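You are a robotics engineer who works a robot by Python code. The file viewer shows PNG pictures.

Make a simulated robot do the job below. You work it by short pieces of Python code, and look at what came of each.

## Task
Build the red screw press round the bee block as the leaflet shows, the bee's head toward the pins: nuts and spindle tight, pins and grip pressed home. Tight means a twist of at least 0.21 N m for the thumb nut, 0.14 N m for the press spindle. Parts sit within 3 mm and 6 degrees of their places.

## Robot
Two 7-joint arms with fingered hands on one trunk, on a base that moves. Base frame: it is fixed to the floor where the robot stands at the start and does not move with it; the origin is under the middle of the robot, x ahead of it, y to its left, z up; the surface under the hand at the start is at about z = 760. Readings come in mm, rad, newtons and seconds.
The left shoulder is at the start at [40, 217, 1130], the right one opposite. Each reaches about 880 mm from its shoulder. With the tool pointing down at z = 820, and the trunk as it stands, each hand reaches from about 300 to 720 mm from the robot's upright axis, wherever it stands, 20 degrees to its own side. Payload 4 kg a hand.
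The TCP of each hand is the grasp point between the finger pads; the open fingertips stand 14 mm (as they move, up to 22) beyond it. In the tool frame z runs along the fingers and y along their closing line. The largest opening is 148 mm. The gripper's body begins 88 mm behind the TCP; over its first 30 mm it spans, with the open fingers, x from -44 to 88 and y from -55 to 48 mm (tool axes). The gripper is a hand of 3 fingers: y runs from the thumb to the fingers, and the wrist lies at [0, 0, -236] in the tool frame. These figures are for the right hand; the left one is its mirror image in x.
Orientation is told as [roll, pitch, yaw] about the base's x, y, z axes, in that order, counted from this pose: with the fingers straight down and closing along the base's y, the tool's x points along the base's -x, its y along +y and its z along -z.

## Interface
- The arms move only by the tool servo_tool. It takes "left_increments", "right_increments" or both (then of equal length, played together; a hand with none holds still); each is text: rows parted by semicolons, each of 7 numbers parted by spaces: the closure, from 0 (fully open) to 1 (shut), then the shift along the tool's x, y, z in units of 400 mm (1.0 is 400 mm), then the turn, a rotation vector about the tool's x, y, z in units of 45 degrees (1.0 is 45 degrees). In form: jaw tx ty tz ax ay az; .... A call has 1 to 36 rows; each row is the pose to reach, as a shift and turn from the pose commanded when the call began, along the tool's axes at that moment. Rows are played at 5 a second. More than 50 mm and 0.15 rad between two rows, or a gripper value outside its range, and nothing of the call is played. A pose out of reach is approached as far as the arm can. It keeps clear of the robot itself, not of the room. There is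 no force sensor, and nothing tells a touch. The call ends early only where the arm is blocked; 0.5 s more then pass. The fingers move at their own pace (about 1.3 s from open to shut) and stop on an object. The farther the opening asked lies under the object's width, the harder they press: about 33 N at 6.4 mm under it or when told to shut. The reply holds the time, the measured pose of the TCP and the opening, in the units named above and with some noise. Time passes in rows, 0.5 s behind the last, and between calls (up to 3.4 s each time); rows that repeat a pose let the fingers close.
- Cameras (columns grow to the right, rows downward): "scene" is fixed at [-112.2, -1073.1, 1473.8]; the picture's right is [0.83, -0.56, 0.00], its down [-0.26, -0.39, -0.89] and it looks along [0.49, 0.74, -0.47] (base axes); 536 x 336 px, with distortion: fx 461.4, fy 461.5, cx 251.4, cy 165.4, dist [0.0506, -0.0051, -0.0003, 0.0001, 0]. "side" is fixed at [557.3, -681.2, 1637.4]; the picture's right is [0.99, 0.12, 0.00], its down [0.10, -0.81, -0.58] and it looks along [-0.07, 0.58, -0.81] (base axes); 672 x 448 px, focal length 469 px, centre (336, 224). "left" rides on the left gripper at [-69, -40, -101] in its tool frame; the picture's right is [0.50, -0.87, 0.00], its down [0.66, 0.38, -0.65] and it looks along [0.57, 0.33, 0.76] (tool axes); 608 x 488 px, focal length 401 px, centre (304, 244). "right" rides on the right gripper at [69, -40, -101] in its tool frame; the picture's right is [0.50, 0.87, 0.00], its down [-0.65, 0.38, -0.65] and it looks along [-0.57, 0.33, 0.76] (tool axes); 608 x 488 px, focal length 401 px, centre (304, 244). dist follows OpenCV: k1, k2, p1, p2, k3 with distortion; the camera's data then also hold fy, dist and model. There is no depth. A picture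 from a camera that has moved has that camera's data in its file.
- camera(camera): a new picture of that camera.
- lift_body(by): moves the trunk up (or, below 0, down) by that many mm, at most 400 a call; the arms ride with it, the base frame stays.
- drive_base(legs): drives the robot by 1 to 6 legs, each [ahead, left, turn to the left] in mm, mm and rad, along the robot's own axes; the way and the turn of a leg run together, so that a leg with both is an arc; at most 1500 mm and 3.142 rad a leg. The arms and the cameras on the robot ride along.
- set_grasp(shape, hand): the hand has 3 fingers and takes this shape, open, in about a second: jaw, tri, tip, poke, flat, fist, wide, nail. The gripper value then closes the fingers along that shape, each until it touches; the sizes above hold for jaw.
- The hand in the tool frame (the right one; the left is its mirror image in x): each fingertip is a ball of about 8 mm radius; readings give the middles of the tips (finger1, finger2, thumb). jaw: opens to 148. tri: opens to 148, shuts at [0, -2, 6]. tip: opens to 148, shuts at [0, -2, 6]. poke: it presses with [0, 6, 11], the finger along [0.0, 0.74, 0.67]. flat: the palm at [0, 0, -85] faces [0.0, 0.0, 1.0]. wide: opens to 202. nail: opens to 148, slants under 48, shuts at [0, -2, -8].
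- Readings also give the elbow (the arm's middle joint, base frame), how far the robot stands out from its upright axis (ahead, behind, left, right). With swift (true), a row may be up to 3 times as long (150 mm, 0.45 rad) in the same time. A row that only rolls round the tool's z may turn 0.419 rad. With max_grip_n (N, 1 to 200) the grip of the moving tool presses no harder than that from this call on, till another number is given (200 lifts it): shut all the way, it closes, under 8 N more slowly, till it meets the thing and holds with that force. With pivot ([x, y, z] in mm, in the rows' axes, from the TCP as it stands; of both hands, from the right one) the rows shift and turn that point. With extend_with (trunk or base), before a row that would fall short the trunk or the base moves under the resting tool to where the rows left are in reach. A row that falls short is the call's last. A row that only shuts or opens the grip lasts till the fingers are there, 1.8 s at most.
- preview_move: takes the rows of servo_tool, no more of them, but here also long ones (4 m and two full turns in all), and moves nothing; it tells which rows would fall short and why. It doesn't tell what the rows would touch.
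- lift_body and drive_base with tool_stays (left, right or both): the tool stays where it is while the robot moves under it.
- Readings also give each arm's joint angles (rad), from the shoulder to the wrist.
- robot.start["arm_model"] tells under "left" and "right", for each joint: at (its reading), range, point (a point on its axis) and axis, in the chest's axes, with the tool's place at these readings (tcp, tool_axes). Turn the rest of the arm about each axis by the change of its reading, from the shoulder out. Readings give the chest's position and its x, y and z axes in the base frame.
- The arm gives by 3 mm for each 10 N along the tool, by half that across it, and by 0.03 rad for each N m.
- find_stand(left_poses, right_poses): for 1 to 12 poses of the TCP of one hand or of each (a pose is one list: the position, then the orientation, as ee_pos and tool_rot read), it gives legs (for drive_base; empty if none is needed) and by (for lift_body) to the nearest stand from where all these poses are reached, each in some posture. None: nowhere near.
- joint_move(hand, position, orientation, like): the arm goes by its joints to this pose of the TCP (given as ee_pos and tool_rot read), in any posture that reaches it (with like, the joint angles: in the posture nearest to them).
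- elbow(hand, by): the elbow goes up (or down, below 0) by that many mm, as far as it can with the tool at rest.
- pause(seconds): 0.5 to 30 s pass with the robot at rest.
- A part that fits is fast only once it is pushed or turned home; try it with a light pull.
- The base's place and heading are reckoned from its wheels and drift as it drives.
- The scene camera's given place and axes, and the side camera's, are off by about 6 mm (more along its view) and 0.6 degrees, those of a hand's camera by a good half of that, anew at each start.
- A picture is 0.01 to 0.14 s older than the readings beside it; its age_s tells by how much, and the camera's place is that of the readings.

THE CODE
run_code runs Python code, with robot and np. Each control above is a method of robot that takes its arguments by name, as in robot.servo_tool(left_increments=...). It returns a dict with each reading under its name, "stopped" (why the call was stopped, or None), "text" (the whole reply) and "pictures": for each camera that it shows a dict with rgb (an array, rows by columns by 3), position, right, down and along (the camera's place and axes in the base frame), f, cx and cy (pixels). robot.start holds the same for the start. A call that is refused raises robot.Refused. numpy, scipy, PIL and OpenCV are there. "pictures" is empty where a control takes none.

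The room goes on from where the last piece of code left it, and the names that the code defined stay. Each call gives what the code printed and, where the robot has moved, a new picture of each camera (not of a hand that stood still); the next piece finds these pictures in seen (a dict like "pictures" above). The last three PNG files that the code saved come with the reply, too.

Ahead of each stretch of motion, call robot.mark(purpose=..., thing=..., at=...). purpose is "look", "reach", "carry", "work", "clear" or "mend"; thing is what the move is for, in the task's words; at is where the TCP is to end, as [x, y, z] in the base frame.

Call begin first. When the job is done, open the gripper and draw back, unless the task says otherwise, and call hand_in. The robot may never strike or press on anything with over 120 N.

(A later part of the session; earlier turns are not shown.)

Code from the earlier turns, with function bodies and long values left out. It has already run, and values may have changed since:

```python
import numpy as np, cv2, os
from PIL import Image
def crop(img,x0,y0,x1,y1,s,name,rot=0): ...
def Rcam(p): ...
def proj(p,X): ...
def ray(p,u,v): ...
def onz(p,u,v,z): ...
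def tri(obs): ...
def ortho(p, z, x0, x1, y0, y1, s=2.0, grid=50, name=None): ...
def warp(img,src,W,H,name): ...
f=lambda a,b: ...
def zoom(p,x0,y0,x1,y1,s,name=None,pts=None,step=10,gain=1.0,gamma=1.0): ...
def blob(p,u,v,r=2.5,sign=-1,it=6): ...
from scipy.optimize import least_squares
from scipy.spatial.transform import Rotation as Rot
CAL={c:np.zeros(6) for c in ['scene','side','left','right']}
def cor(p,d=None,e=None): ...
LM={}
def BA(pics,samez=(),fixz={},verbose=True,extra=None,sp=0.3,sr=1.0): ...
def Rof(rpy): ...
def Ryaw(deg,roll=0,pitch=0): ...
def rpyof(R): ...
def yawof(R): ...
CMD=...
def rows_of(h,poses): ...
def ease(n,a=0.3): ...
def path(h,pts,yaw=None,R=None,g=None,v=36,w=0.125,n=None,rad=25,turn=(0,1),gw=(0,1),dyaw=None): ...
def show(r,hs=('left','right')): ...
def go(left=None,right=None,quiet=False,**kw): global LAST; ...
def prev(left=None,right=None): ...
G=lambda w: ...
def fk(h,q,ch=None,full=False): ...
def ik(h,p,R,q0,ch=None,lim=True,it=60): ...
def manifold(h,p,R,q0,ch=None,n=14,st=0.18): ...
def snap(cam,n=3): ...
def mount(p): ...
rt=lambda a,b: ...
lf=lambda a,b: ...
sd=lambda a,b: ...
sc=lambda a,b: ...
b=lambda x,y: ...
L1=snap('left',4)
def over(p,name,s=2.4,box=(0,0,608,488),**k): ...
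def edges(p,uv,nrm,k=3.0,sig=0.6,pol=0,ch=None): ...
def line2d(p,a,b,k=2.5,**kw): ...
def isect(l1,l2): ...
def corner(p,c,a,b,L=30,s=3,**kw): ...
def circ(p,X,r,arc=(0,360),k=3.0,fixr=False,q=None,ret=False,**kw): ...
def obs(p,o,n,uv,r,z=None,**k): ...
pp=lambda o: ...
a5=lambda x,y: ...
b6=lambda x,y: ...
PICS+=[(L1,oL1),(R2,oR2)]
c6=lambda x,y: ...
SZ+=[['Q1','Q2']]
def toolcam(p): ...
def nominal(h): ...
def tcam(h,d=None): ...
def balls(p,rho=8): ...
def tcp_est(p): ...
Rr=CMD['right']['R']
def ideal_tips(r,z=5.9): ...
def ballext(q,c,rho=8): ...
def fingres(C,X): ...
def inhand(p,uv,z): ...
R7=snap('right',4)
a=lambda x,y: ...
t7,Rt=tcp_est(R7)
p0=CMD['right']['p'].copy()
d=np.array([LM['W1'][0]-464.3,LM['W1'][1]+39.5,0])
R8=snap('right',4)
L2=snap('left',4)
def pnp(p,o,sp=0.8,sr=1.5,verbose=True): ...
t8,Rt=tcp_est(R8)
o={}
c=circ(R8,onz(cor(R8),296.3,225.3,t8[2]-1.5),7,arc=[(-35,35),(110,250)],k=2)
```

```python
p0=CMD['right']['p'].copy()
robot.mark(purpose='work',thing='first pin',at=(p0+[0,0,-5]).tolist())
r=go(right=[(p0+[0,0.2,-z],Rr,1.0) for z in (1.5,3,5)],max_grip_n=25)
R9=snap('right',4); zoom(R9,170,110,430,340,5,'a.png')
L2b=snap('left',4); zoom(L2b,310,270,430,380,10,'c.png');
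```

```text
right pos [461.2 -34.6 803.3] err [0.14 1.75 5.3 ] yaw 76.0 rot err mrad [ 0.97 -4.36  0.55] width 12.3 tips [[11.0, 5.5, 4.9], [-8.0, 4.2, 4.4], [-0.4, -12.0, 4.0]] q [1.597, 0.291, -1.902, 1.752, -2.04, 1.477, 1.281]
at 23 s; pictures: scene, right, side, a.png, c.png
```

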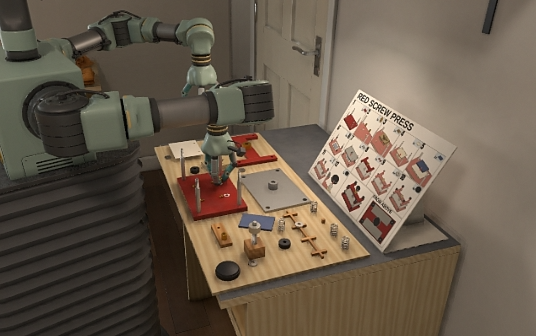

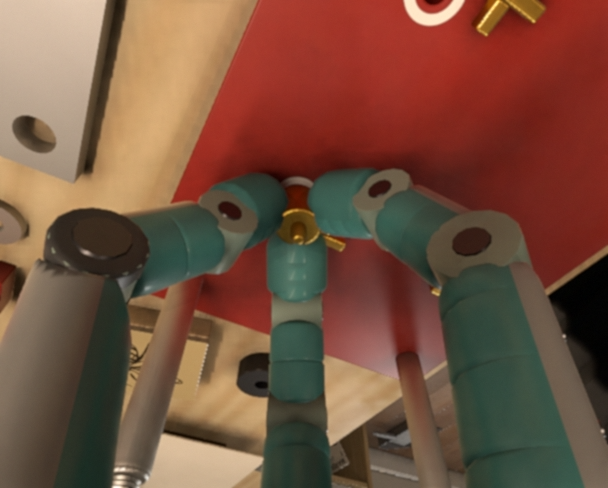

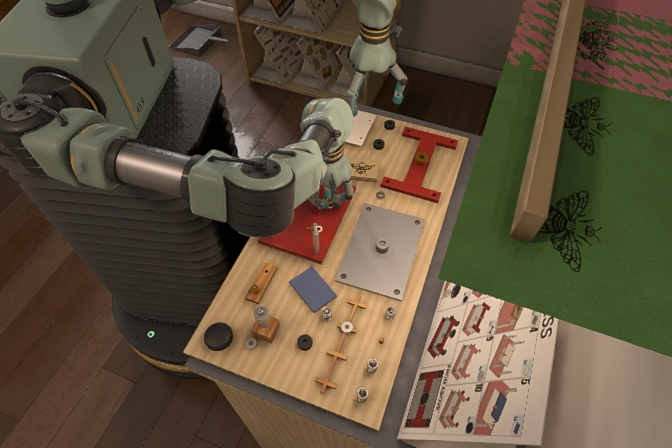

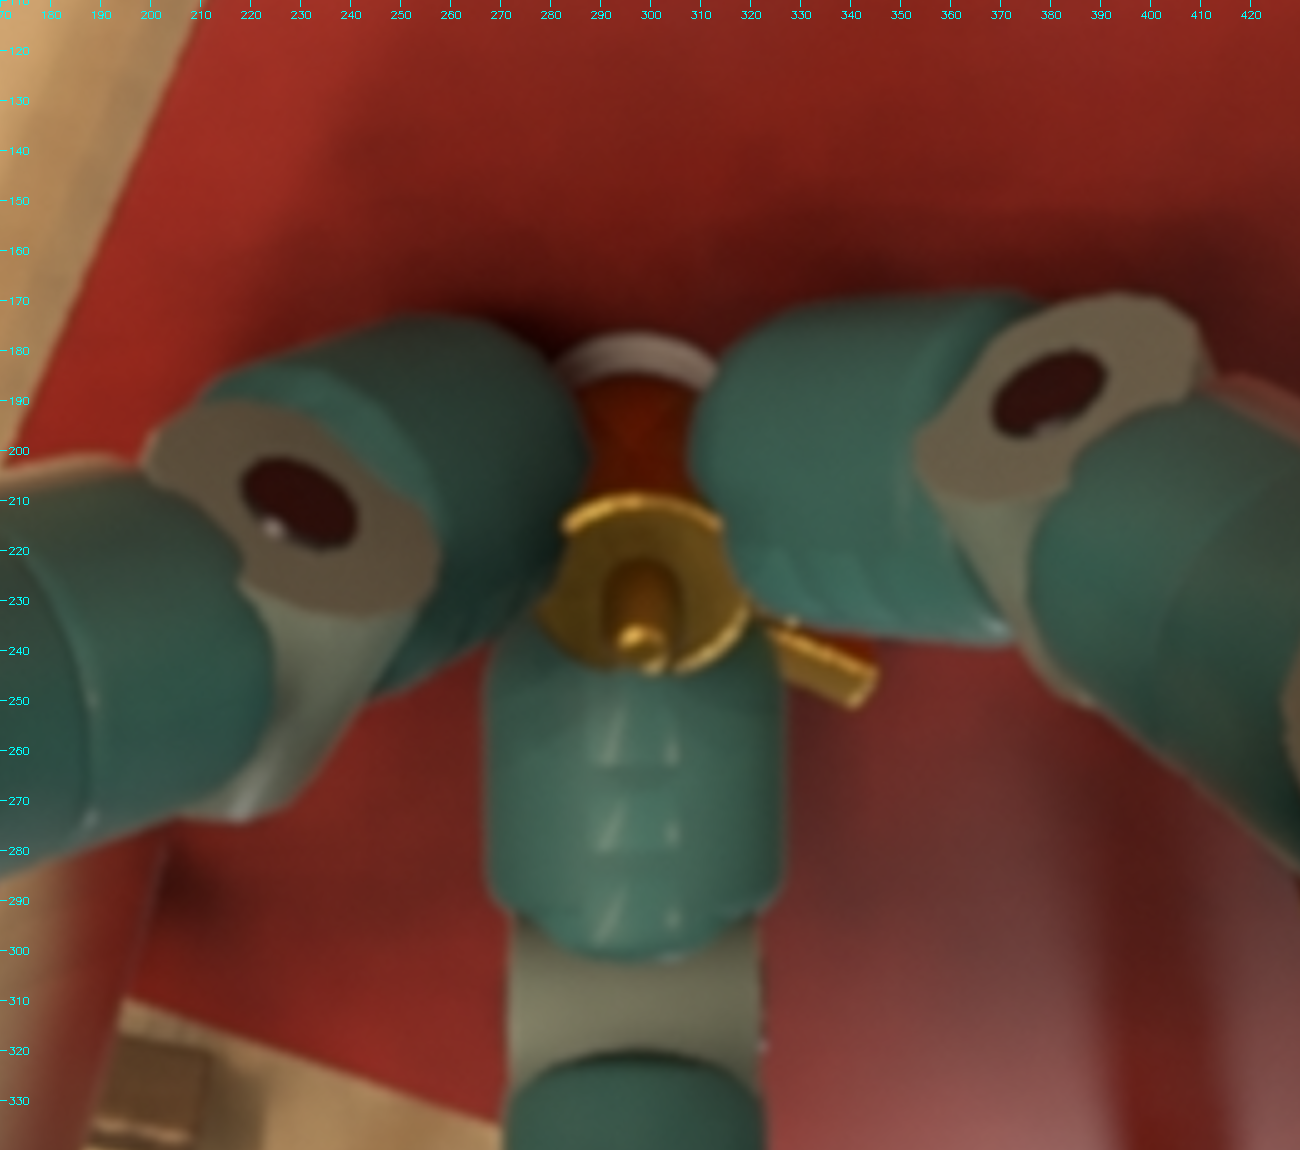

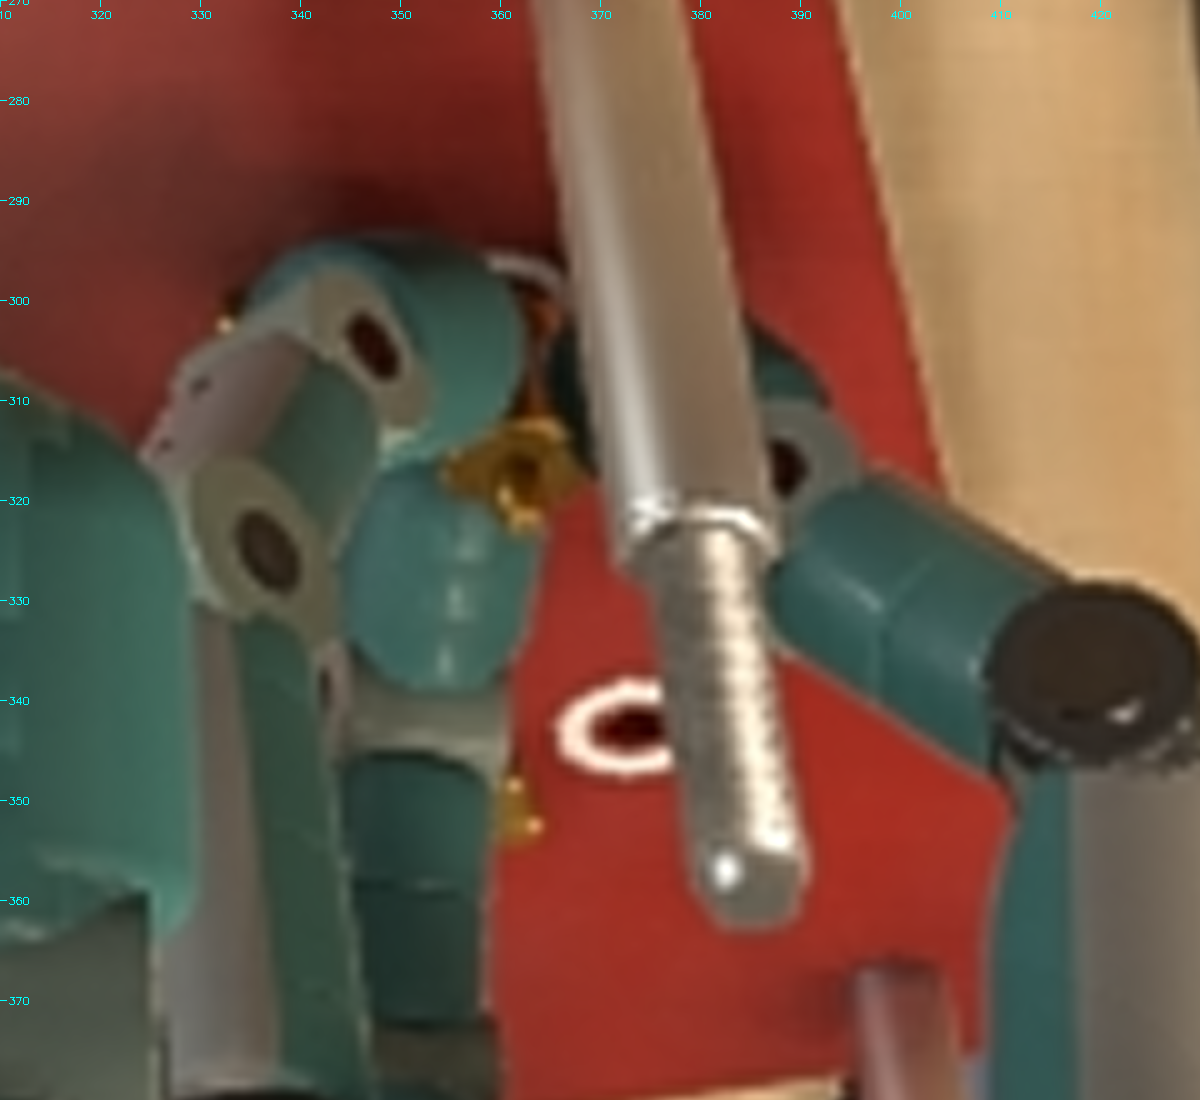

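```python
p0=CMD['right']['p'].copy()
robot.mark(purpose='work',thing='first pin',at=(p0+[0,0,-6]).tolist())
r=go(right=[(p0+[0.3,0,-z],Rr,1.0) for z in (2,4,6)])
R9=snap('right',4); zoom(R9,170,110,430,340,5,'a.png')
L2b=snap('left',4); zoom(L2b,310,270,430,380,10,'c.png');
```

```text
right pos [462.5 -33.9 798.8] err [1.14 2.45 6.8 ] yaw 76.0 rot err mrad [ 0.97 -4.36  0.55] width 12.5 tips [[11.0, 5.5, 4.9], [-8.0, 4.2, 4.4], [-0.4, -12.0, 4.0]] q [1.59, 0.288, -1.906, 1.742, -2.044, 1.473, 1.279]
at 24 s; pictures: scene, right, side, a.png, c.png
```

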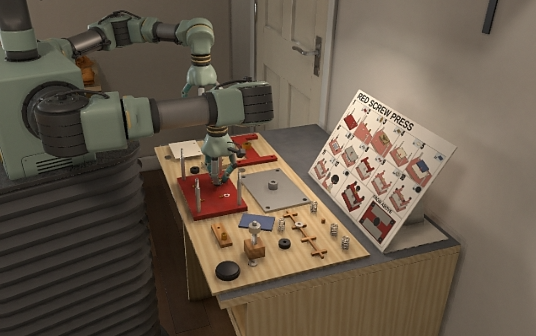

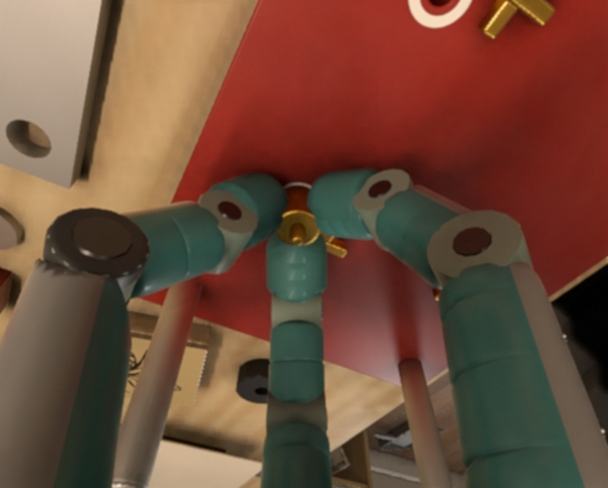

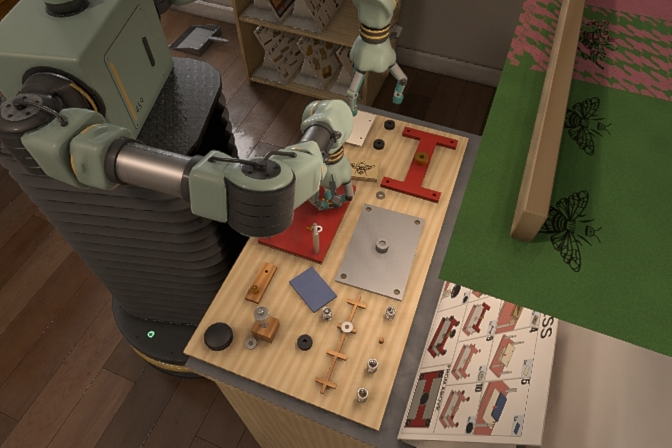

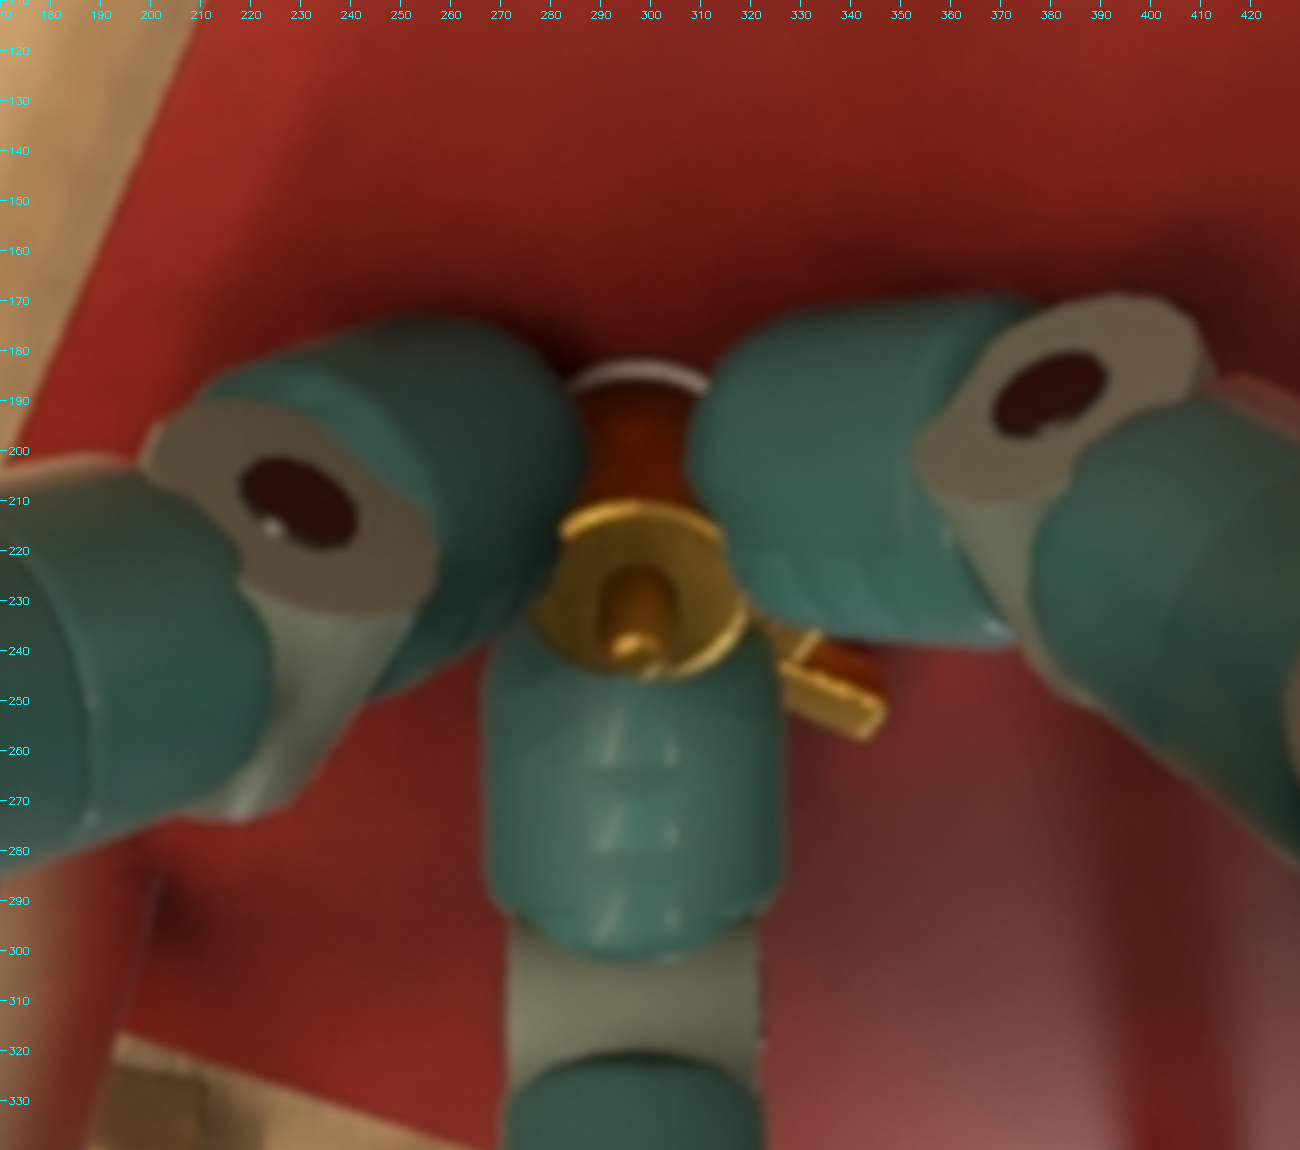

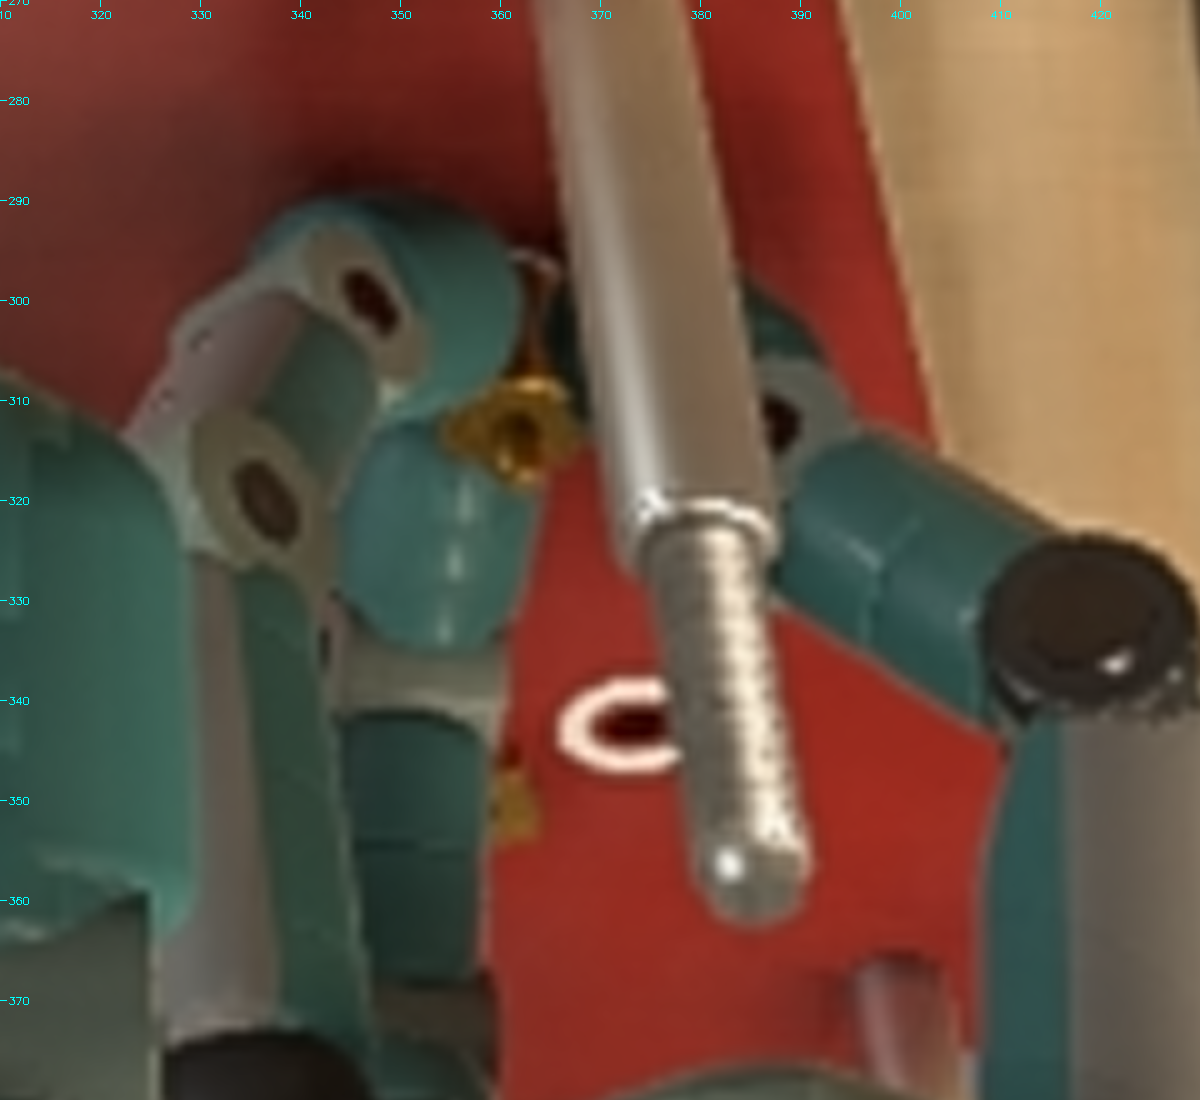

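```python
p0=CMD['right']['p'].copy()
robot.mark(purpose='work',thing='first pin',at=(p0+[0,0,-3.5]).tolist())
r=go(right=[(p0+[0,0,-z],Rr,1.0) for z in (2,3.5)])
R10=snap('right',4)
L2c=snap('left',4)
im=np.hstack([zoom(R9,260,165,350,265,7),zoom(R10,260,165,350,265,7)]); Image.fromarray(im).save('a.png')
im=np.hstack([zoom(L2b,330,280,390,340,11),zoom(L2c,330,280,390,340,11)]); Image.fromarray(im).save('b.png')
```

```text
right pos [462.6 -33.8 798.5] err [ 1.24  2.55 10.  ] yaw 76.0 rot err mrad [ 0.49 -6.31  0.54] width 12.6 tips [[10.9, 7.2, 4.9], [-8.0, 4.2, 4.4], [-0.4, -12.0, 4.0]] q [1.588, 0.286, -1.906, 1.74, -2.046, 1.471, 1.279]
at 25 s; pictures: scene, side, a.png, b.png
```

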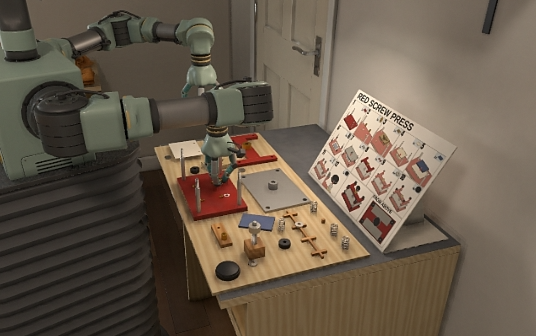

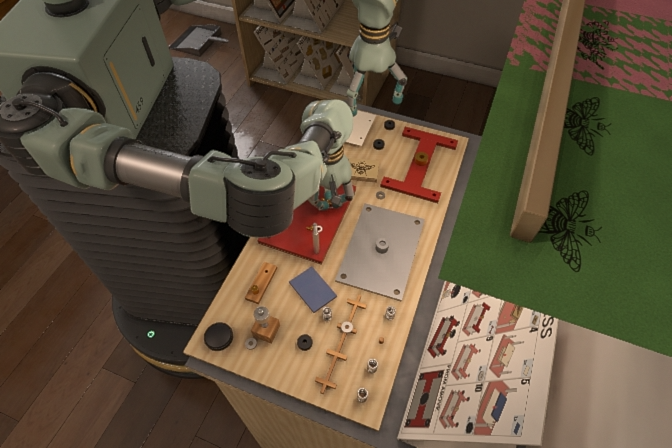

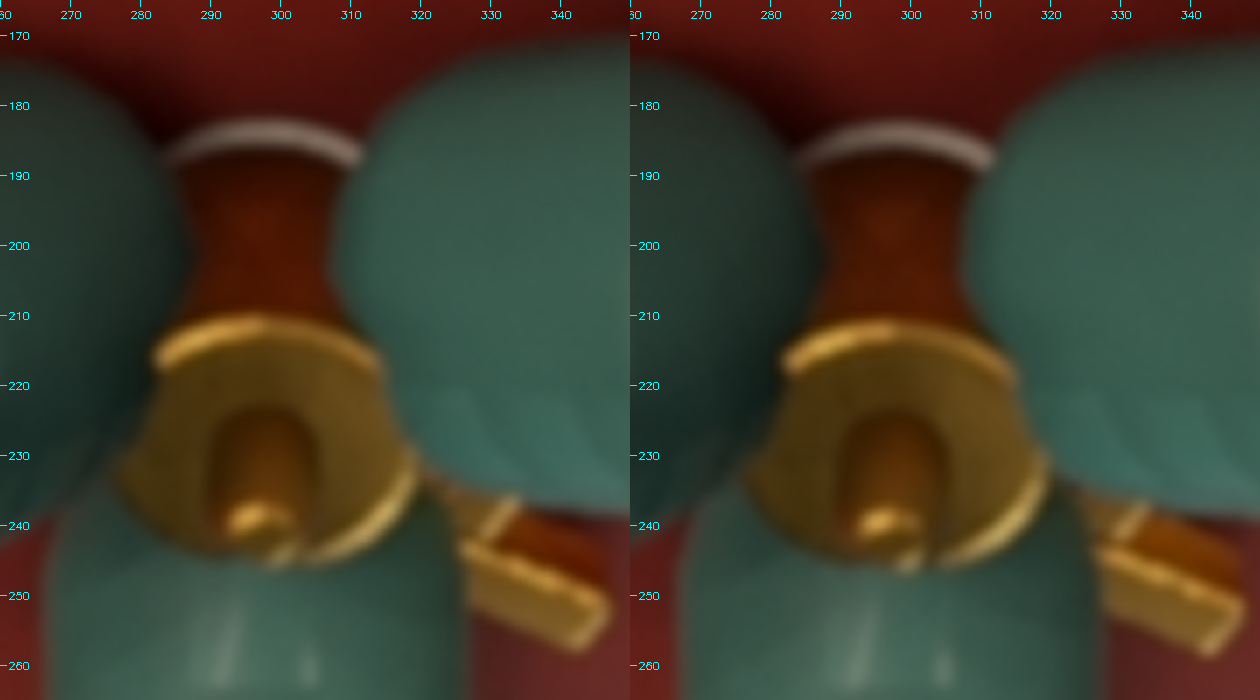

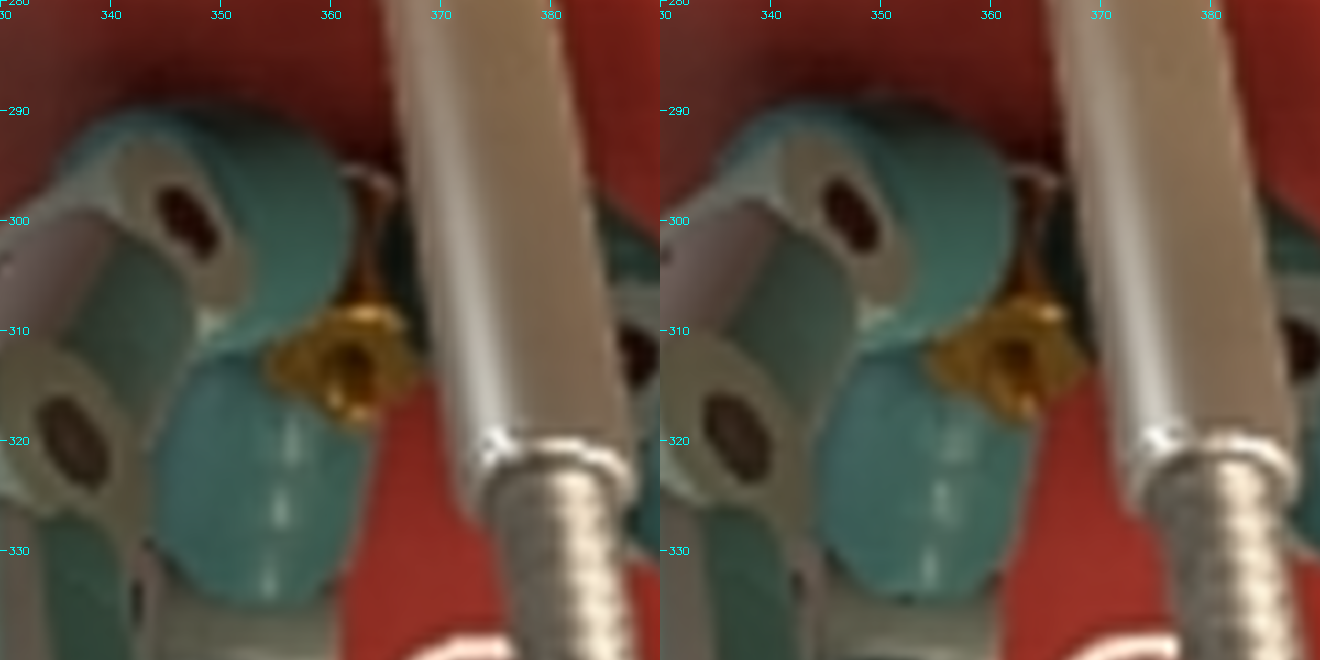

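```python
p0=CMD['right']['p'].copy()
robot.mark(purpose='work',thing='first pin',at=[p0[0],p0[1],801])
r=go(right=[(np.array([p0[0],p0[1],z]),Rr,1.0) for z in (794,799,801)])
R11=snap('right',4)
im=np.hstack([zoom(R10,260,165,350,265,7),zoom(R11,260,165,350,265,7)]); Image.fromarray(im).save('a.png')
```

```text
right pos [462.3 -35.1 799.9] err [ 0.94  1.25 -1.1 ] yaw 76.0 rot err mrad [-0.97  0.24  0.55] width 12.0 tips [[9.5, 7.7, 5.3], [-8.0, 4.2, 4.4], [0.4, -11.4, 5.1]] q [1.593, 0.29, -1.904, 1.751, -2.042, 1.477, 1.281]
at 26 s; pictures: scene, side, a.png
```

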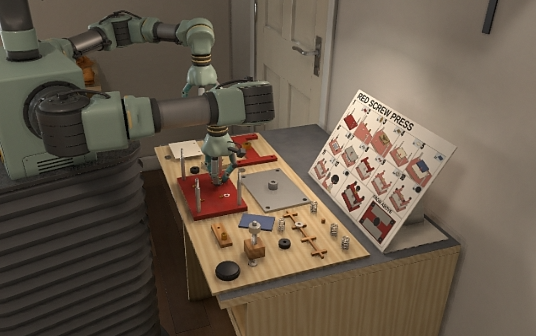

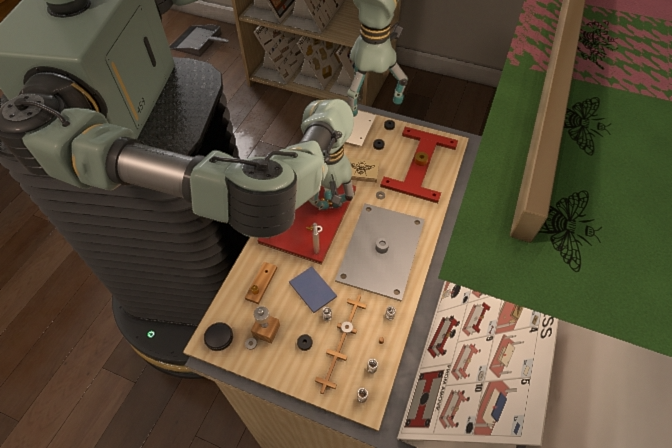

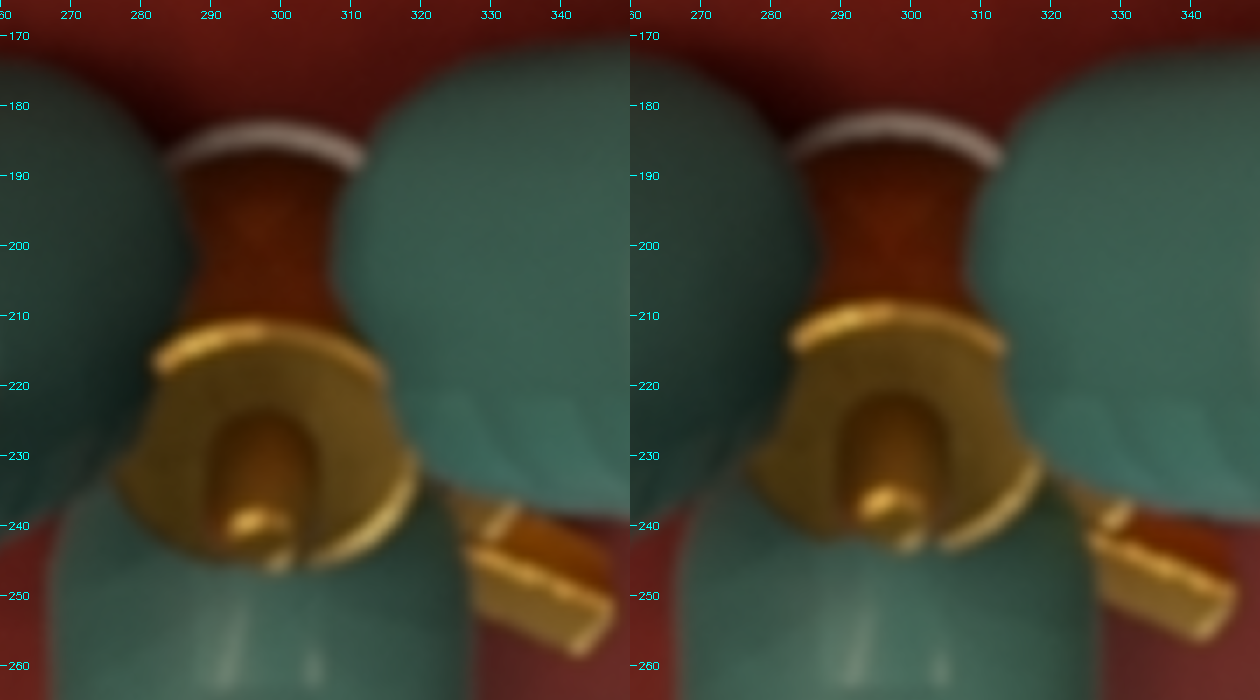

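```python
p0=CMD['right']['p'].copy(); Q=LM['Q2']
robot.mark(purpose='clear',thing='first pin',at=[p0[0],p0[1],900])
op=[(p0,Rr,G(28))]
r=go(right=op,quiet=True)
robot.mark(purpose='reach',thing='second pin',at=[Q[0],Q[1],795.5])
pr=path('right',[[p0[0],p0[1],925],[Q[0],Q[1],925],[Q[0],Q[1],795.5]],dyaw=120,turn=(0.22,0.88),rad=45,g=G(30),w=0.145)
print(len(pr)); r=go(right=pr)
R12=snap('right',4); over(R12,'b.png')
L3=snap('left',4); zoom(L3,310,270,430,380,10,'c.png');
```

```text
28
right pos [ 340.7 -270.9  796. ] err [-0.17  0.02  0.5 ] yaw -163.9 rot err mrad [-3.57 -2.07  1.34] width 30.2 tips [[18.9, 11.3, 6.0], [-19.6, 11.2, 5.7], [0.4, -23.1, 5.7]] q [1.742, 1.004, -2.187, 2.34, -2.244, 1.389, -0.88]
at 33 s; pictures: scene, right, side, b.png, c.png
```

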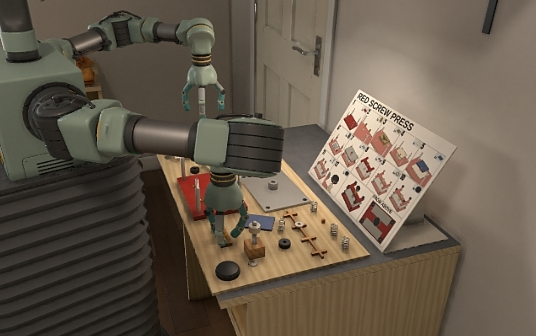

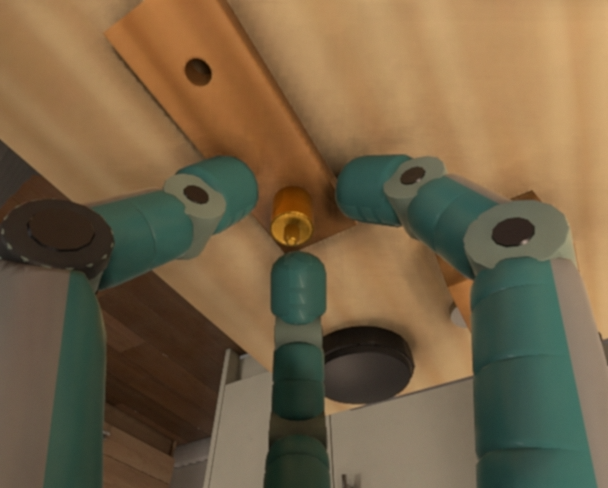

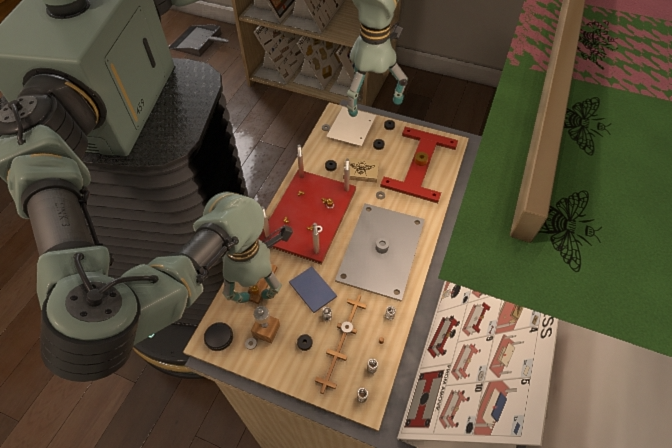

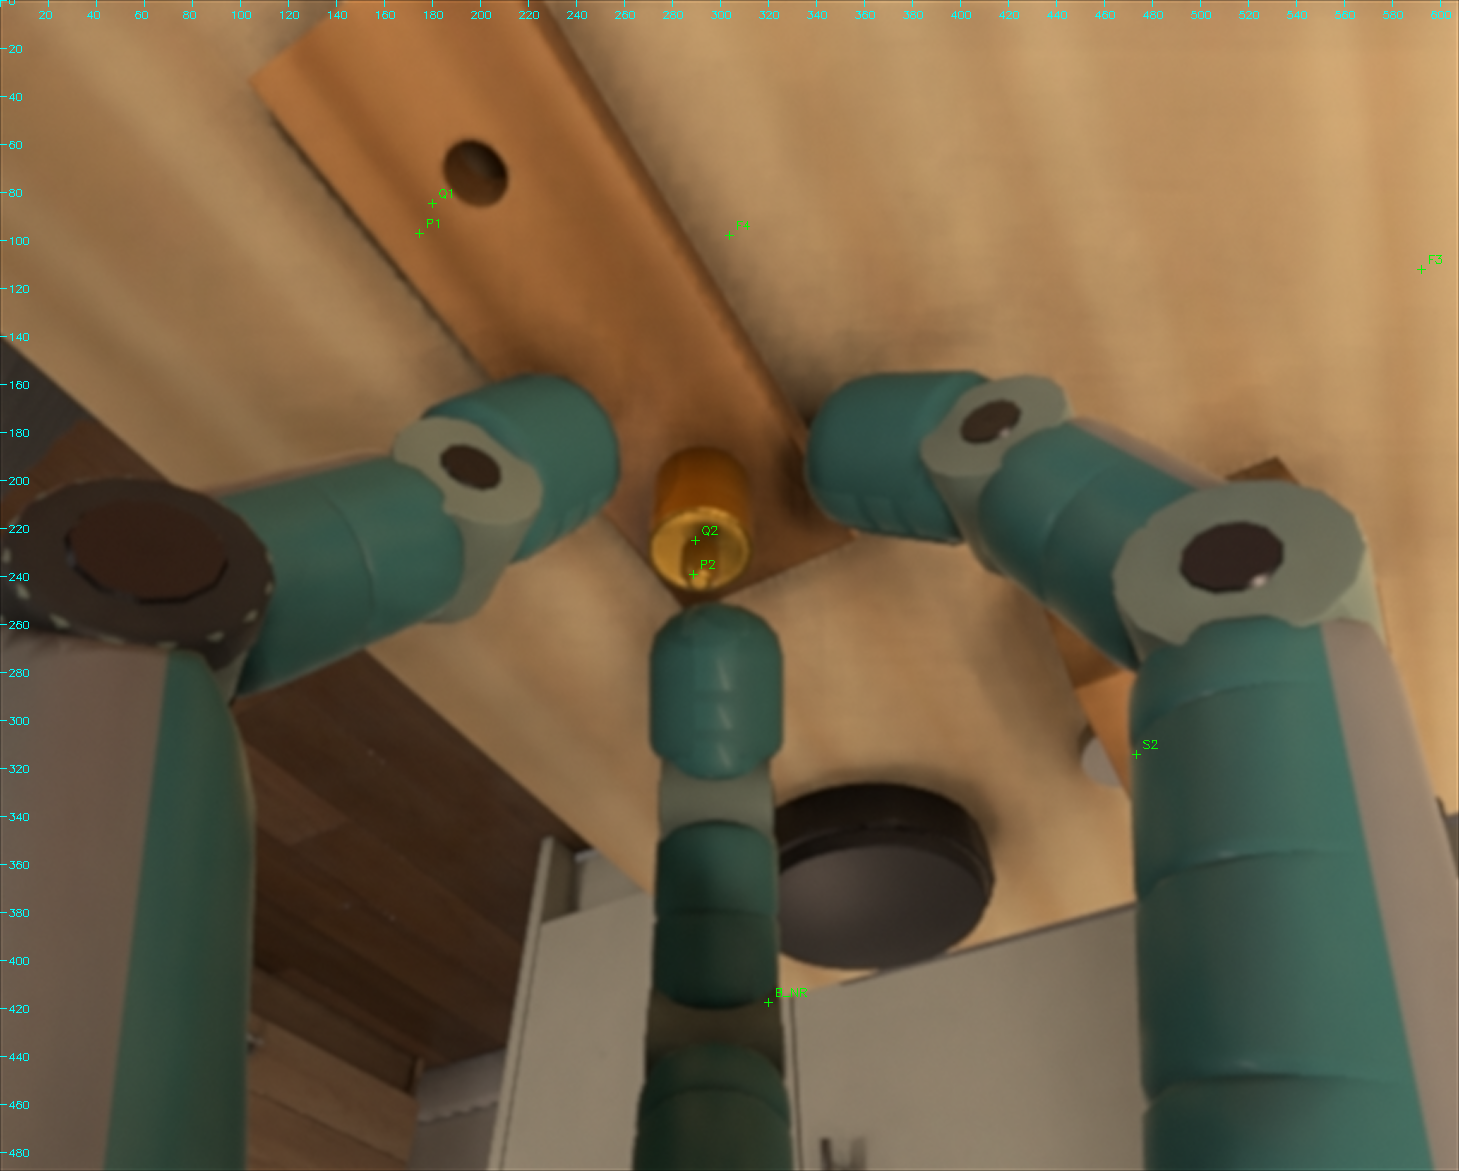

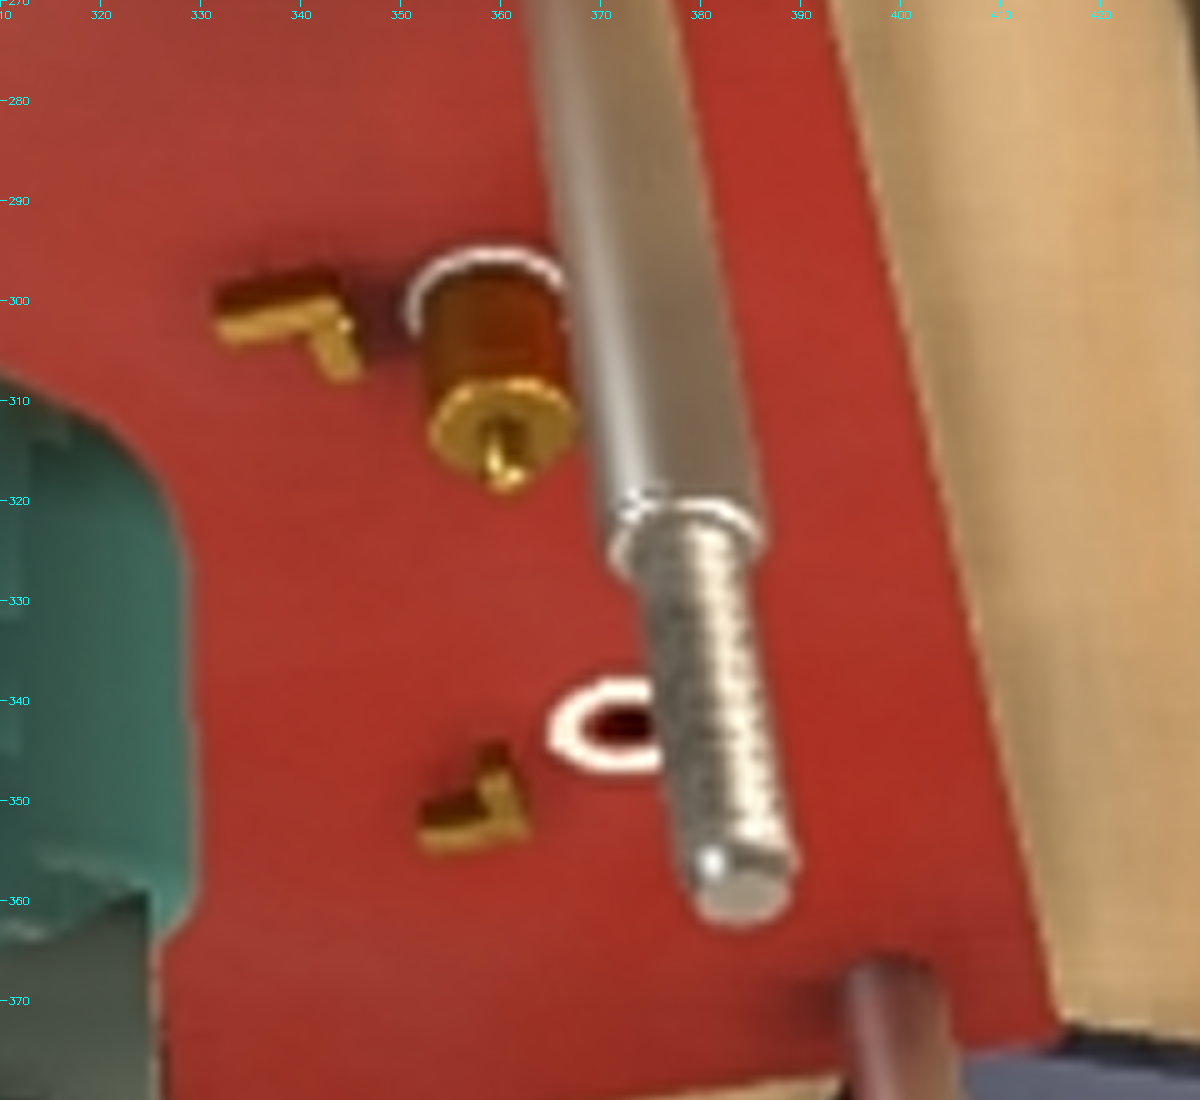

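```python
def zon(p,uv,X):
    zs=np.arange(770,960,0.05); P=np.c_[np.full(len(zs),X[0]),np.full(len(zs),X[1]),zs]; e=np.linalg.norm(proj(cor(p),P)-uv,axis=1); return zs[e.argmin()],e.min()
o={}
obs(L3,o,'PA',(446,256.5),6.6); obs(L3,o,'S3',(455.8,202.5),11.1,arc=(60,300));obs(L3,o,'N2',(268.5,208.5),4.1);obs(L3,o,'YD',(462.5,165.5),4.6);obs(L3,o,'C2',(270,54),3);obs(L3,o,'PD',(463.5,366),6.6)
pnp(L3,o); print('pin1 top',zon(L3,(360.4,312.6),LM['W1']),'tip',zon(L3,(360.6,318),LM['W1']),LM['W1'])
o={}; obs(R12,o,'Q2',(292,228.7),7,arc=(0,360),k=2); PICS.append((R12,o)); oR12=o
names=BA(PICS,SZ,sp=0.7,sr=1.3,extra=fingres,verbose=False); print(CAL,R12['e'])
t,Rt=tcp_est(R12); print(t,LM['Q2'],Rt.T@(LM['Q2']-t))
for z in (778,779,780): print(circ(R12,[*LM['Q2'][:2],z],7,arc=(-60,60),k=4),circ(R12,onz(cor(R12),198,72,z),3.5))
print(LM['Q1'])
```

```text
PA [550.89 -30.17 777.25] 6.53 0.08
S3 [575.17  18.3  772.9 ] 11.01 0.08
N2 [447.62  93.83 781.22] 4.11 0.07
YD [588.78  54.54 781.25] 4.61 0.08
C2 [512.74 187.76 784.21] 2.97 0.07
PD [ 514.01 -209.37  777.28] 6.41 0.07
e [ 0.54  1.09  0.47  0.99 -0.47 -0.4 ] {'PA': [-0.1, 0.1], 'S3': [0.0, 0.1], 'N2': [0.1, -0.1], 'YD': [-0.0, -0.0], 'C2': [0.1, 0.0], 'PD': [0.1, -0.1]}
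pin1 top (np.float64(799.7499999999729), np.float64(0.08505104815665335)) tip (np.float64(805.8999999999673), np.float64(0.5647377290510329)) [462.67 -38.14 784.73]
Q2 [ 340.38 -272.37  791.54] 6.8 0.42
{'scene': array([-2.36, -0.52, -1.5 ,  5.54,  2.12,  5.26]), 'side': array([-0.66,  2.85, -1.37,  4.92,  1.57, -0.06]), 'left': array([-0.72,  1.2 ,  0.29,  2.37, -0.42,  6.21]), 'right': array([ 2.35, -2.4 ,  2.6 , -2.45, -0.67, -1.18])} [-0.31 -0.48 -0.03 -0.2   0.13 -0.  ]
[ 341.37 -272.85  794.26] [ 340.95 -271.33  791.79] [ 0.02 -1.58  2.46]
(array([ 341.24, -271.01,  778.  ]), 6.64, (np.float64(292.84674636147975), np.float64(202.31779996936058)), 0.07) (array([ 353. , -222.8,  778. ]), 3.62, (np.float64(198.20626898386652), np.float64(72.66267258483325)), 0.08)
(array([ 341.73, -270.54,  779.  ]), 6.6, (np.float64(292.837175840205), np.float64(202.3536187503006)), 0.07) (array([ 353.41, -222.74,  779.  ]), 3.59, (np.float64(198.20534512587236), np.float64(72.67050758056061)), 0.08)
(array([ 342.24, -270.05,  780.  ]), 6.53, (np.float64(292.8317413155332), np.float64(202.33635606970108)), 0.07) (array([ 353.81, -222.69,  780.  ]), 3.56, (np.float64(198.20954395105593), np.float64(72.66385263078055)), 0.08)
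[ 352.67 -221.91  791.81]
at 33 s; pictures: none, as the robot has not moved
```

```python
Rr=CMD['right']['R']; tg=CMD['right']['p']+[-0.4,1.4,0]
robot.mark(purpose='reach',thing='second pin',at=tg.tolist())
r=go(right=[(tg,Rr,G(28)),(tg,Rr,G(28)),(tg,Rr,1.0)],max_grip_n=15)
R13=snap('right',4); zoom(R13,170,110,430,340,5,'a.png')
tips=np.array(r['right_fingertips']); rr=np.hypot(tips[:,0],tips[:,1]); print(rr)
if rr.min()>9.5 and rr.max()<15.5 and tips[:,2].min()>3:
    W=LM['W2']; robot.mark(purpose='carry',thing='second pin',at=[W[0],W[1],799])
    pr=path('right',[[tg[0],tg[1],932],[W[0],W[1],932],[W[0],W[1],822]],rad=45,v=36)
    r=go(right=pr)
    R14=snap('right',4); over(R14,'b.png')
    L3=snap('left',4); zoom(L3,310,290,430,400,10,'c.png');
```

```text
right pos [ 341.4 -270.   795.3] err [ 0.93 -0.48 -0.2 ] yaw -163.9 rot err mrad [-3.57 -2.07  1.34] width 11.0 tips [[10.0, 5.6, 5.2], [-11.3, 6.0, 6.3], [-0.3, -12.1, 4.5]] q [1.738, 0.998, -2.185, 2.342, -2.248, 1.389, -0.873]
[11.46 12.79 12.1 ]
right pos [ 447.4 -106.7  823.2] err [ 1.46 -0.27  1.2 ] yaw -164.0 rot err mrad [-0.96 -0.28  0.34] width 10.2 tips [[10.0, 5.6, 5.2], [-10.5, 5.3, 6.0], [-0.3, -12.1, 4.5]] q [1.702, 0.475, -1.983, 1.932, -1.997, 1.422, -0.822]
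at 39 s; pictures: scene, right, side, a.png, b.png, c.png
```

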